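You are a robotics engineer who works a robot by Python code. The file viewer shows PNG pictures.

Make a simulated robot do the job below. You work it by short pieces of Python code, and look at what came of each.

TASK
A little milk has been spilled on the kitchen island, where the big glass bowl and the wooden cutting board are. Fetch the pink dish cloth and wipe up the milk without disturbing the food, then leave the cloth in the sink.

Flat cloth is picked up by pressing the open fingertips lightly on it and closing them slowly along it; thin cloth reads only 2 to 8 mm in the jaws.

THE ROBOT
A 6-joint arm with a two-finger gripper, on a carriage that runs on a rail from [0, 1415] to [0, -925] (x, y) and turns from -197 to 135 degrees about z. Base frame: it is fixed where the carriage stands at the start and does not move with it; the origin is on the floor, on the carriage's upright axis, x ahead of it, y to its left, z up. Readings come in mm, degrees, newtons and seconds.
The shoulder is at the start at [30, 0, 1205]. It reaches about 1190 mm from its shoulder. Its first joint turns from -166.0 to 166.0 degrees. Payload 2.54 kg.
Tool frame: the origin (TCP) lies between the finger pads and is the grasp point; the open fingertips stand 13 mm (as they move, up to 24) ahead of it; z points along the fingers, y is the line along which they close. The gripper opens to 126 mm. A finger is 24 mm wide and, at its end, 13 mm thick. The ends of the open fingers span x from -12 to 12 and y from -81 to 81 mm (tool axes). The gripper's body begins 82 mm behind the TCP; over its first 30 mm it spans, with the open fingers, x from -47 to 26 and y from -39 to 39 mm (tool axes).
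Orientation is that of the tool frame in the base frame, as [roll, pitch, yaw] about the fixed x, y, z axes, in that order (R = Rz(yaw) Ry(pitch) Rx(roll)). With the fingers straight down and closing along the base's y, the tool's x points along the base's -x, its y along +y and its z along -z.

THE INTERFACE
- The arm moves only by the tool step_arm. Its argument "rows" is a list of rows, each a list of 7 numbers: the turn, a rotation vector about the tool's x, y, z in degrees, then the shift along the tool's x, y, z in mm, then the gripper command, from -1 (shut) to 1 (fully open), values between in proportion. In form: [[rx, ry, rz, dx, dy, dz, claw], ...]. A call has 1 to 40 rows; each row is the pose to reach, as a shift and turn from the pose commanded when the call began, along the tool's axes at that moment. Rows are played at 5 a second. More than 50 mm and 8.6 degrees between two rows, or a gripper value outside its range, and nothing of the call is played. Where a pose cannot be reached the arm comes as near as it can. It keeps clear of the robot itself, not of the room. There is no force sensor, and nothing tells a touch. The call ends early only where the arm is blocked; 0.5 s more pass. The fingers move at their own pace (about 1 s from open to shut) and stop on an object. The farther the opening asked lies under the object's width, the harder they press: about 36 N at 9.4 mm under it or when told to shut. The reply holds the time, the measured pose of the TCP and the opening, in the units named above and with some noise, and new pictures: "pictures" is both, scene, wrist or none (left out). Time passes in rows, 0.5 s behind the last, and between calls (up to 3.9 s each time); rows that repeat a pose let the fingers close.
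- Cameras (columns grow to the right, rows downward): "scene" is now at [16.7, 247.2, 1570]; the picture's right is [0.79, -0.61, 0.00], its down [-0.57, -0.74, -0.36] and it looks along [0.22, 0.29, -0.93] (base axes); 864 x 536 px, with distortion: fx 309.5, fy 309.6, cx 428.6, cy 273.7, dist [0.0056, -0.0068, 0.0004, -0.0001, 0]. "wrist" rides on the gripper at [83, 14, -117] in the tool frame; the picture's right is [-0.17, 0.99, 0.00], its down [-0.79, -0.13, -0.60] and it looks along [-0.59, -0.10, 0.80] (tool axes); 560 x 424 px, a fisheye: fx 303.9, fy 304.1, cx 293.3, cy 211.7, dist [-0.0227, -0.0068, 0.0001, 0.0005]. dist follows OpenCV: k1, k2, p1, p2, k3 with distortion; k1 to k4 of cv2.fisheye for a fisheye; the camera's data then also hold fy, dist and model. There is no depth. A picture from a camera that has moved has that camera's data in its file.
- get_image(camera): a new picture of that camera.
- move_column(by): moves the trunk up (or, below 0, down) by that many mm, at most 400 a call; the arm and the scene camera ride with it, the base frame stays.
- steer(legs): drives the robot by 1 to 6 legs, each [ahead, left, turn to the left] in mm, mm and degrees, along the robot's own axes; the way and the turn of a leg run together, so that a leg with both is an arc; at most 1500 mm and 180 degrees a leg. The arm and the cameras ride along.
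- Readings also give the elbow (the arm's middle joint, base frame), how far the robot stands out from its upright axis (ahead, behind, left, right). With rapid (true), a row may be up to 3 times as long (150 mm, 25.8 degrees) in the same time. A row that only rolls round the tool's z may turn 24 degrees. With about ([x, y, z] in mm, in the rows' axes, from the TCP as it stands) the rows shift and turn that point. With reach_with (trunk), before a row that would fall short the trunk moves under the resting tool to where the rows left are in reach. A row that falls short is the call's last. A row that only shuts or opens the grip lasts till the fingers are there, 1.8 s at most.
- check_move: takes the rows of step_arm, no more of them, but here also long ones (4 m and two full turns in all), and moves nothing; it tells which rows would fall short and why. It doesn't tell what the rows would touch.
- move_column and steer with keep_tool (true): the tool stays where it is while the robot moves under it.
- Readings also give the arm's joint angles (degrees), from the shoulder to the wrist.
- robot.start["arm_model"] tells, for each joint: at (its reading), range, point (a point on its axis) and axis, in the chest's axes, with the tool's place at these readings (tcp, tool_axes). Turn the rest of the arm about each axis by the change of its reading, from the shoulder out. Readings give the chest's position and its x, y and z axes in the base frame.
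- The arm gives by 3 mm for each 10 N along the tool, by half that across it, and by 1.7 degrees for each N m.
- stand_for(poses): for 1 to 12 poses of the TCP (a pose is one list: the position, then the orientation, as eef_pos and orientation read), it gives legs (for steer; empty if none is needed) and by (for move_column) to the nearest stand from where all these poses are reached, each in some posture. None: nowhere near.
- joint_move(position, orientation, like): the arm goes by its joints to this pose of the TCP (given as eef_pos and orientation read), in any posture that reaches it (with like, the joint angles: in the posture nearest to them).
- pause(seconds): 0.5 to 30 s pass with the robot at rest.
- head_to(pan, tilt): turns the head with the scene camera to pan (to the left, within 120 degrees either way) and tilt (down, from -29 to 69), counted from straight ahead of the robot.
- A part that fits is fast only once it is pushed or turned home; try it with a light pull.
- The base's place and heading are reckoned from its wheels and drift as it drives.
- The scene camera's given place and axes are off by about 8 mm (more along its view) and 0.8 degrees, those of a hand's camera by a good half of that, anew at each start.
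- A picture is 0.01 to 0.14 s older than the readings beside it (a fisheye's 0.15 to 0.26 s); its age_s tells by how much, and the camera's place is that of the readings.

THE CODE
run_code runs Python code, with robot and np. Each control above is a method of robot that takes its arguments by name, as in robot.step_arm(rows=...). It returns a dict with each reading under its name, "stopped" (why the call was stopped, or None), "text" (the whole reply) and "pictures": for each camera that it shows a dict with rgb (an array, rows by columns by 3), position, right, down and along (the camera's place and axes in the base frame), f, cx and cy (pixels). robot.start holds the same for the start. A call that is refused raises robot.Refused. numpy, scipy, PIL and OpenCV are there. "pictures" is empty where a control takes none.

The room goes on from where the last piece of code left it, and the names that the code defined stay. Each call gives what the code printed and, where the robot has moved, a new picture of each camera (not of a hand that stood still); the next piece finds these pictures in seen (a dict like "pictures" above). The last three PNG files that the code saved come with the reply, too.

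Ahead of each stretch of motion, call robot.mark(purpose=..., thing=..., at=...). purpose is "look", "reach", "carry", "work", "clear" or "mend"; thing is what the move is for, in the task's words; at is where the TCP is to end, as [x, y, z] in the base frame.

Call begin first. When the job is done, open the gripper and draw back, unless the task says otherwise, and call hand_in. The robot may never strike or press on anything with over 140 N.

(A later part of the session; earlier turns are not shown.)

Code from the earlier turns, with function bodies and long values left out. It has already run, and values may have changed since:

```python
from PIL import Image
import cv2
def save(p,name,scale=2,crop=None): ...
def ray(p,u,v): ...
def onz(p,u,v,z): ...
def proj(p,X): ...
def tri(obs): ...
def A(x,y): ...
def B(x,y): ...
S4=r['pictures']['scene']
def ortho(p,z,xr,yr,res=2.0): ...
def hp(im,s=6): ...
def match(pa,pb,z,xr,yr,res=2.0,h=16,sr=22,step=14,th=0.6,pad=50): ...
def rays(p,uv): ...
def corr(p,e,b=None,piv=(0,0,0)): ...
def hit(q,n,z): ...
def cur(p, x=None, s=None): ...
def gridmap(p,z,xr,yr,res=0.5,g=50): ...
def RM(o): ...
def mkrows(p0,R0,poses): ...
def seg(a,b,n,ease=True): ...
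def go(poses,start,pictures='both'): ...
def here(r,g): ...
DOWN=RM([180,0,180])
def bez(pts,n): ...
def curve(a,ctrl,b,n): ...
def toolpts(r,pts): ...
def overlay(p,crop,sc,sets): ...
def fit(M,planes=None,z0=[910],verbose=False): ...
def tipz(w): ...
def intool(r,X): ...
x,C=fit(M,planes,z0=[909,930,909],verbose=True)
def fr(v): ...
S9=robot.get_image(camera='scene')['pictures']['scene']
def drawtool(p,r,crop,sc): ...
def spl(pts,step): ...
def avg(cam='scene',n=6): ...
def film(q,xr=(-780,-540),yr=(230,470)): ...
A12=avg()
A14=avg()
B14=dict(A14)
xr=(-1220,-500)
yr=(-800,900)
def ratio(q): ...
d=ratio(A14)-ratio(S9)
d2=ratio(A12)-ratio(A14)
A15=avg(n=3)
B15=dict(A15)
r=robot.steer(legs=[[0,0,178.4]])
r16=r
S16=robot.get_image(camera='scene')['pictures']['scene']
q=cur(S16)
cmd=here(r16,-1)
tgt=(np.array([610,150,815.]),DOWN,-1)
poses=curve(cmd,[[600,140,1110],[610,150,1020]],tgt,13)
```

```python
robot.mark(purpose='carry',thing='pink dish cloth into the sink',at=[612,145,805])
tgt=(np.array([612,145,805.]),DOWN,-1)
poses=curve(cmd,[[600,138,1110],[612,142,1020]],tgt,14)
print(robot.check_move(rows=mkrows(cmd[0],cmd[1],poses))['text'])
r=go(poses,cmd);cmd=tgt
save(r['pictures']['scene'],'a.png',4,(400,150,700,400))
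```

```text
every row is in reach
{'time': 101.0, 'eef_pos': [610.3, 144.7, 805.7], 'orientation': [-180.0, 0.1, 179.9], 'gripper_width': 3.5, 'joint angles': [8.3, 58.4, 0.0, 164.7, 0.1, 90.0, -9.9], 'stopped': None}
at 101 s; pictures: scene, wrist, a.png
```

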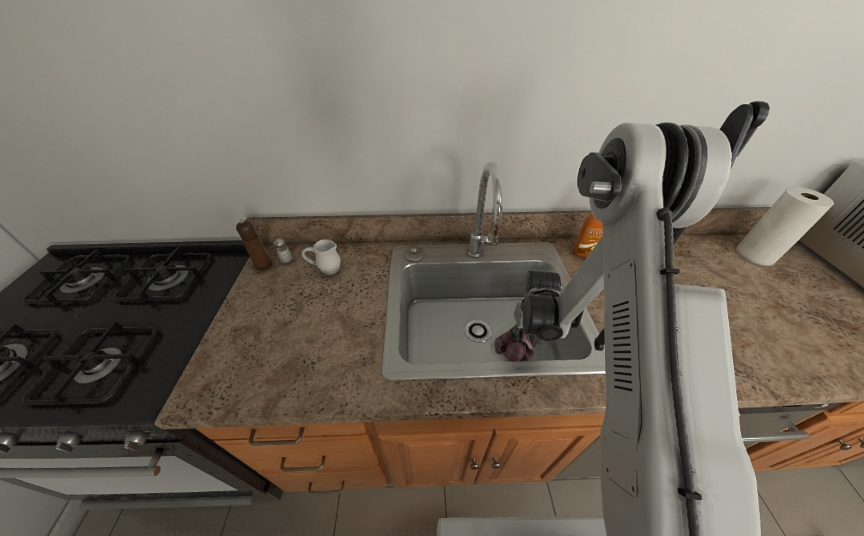

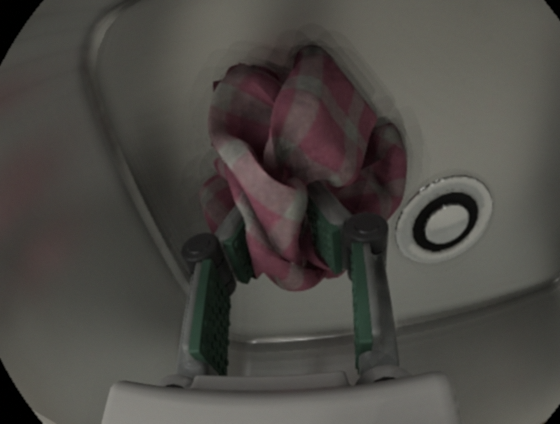

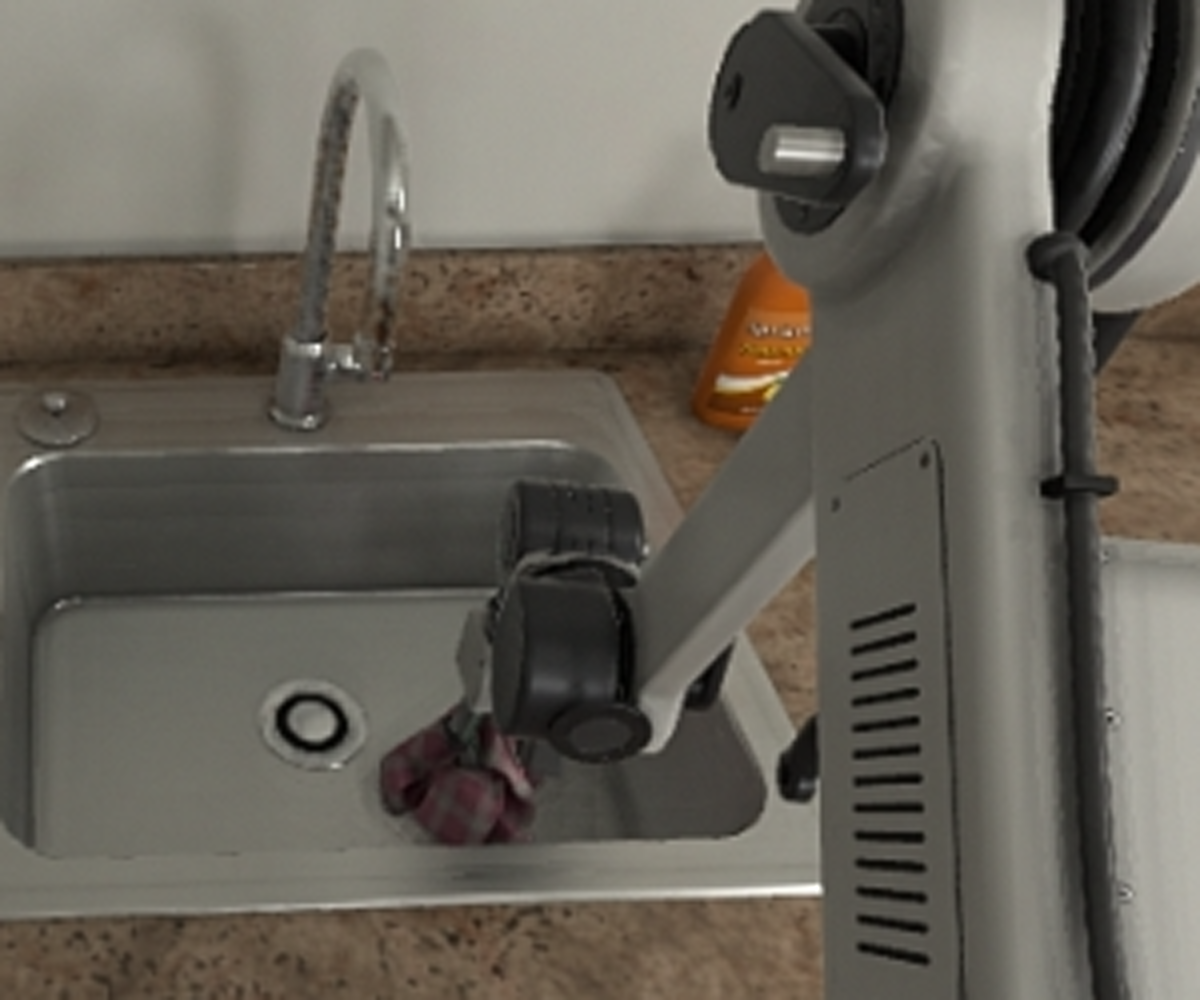

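```python
robot.mark(purpose='clear',thing='pink dish cloth',at=[470,135,1120])
op=[(cmd[0],DOWN,0.0),(cmd[0],DOWN,0.6),(cmd[0]+[0,0,4],DOWN,0.7)]
tgt=(np.array([470,135,1120.]),DOWN,1)
poses=op+curve(op[-1],[[612,142,1020],[600,138,1110]],tgt,14)
r=go(poses,cmd);cmd=tgt
S18=robot.get_image(camera='scene')['pictures']['scene'];save(S18,'a.png',4,(370,150,670,400));save(robot.get_image(camera='wrist')['pictures']['wrist'],'w.png',2)
```

```text
{'time': 105.9, 'eef_pos': [470.0, 135.3, 1120.3], 'orientation': [179.8, 0.4, 179.8], 'gripper_width': 124.0, 'joint angles': [12.9, 7.9, 0.0, 135.0, 0.3, 89.7, -14.3], 'stopped': None}
at 106 s; pictures: scene, wrist, a.png, w.png
```

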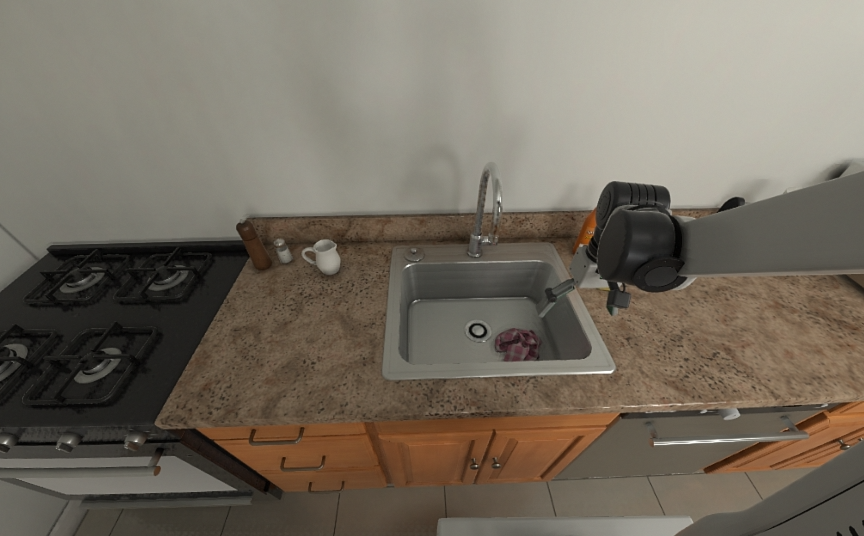

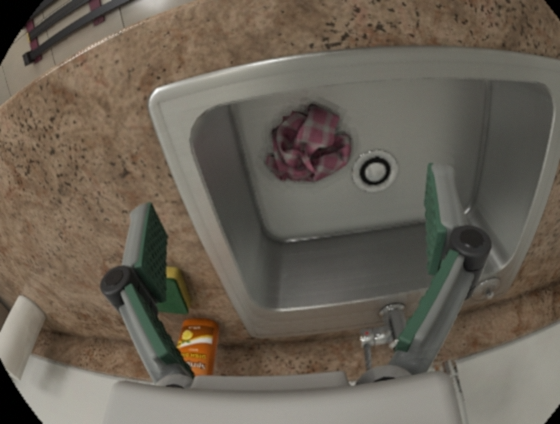

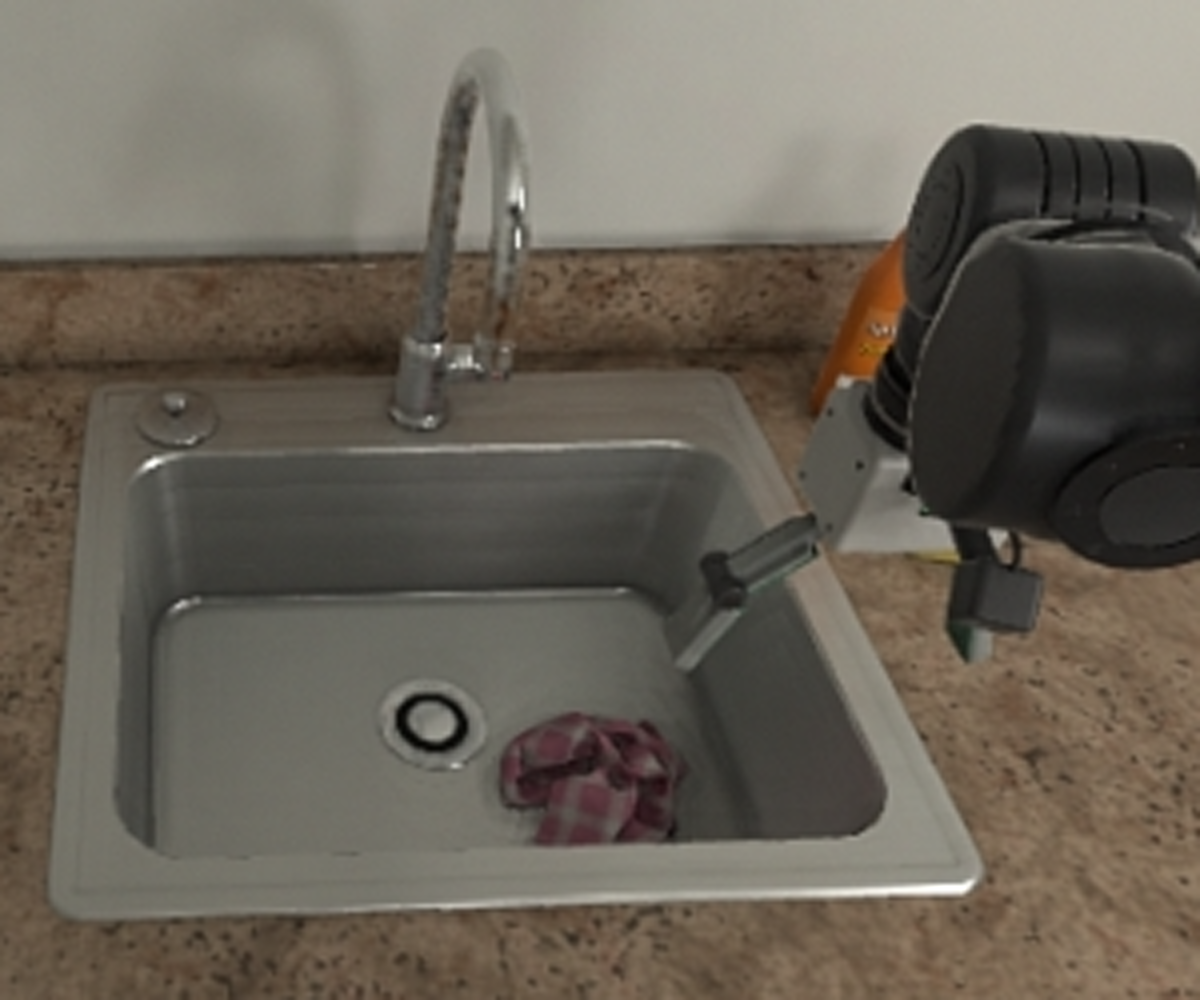

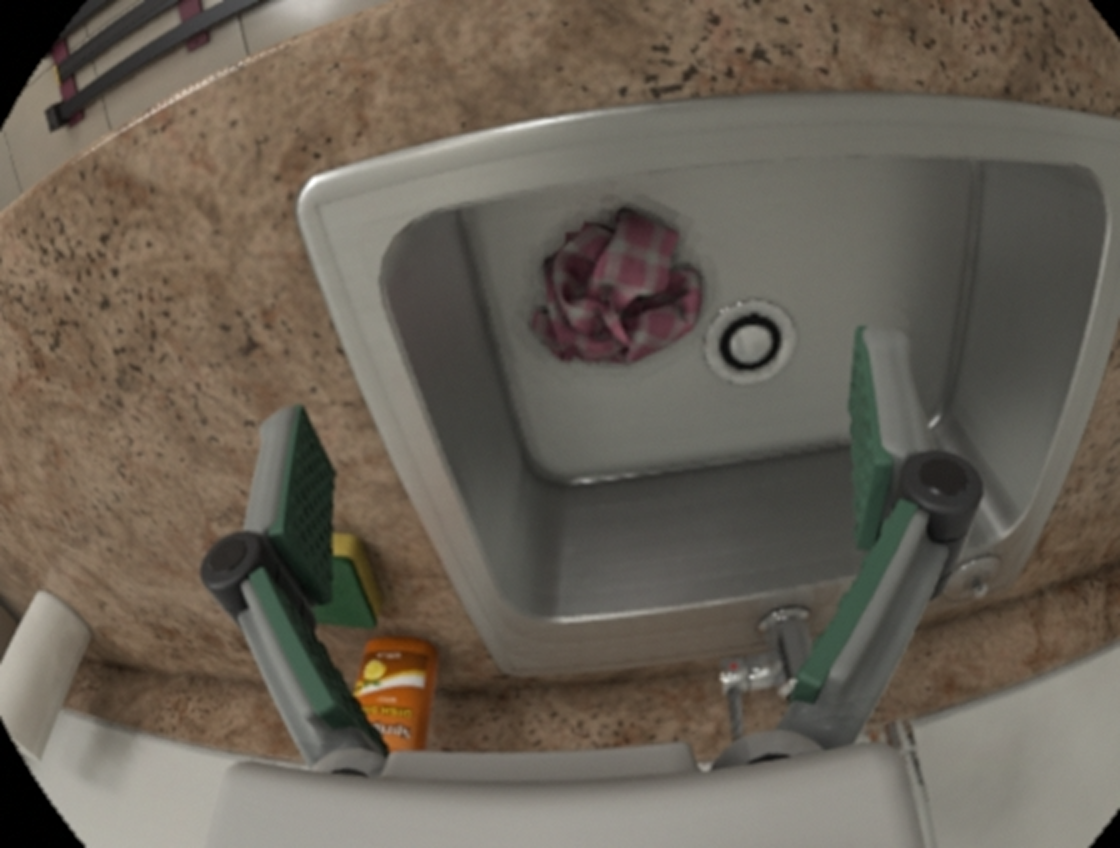

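Request:
hand_in()

```text
Handed in.
```

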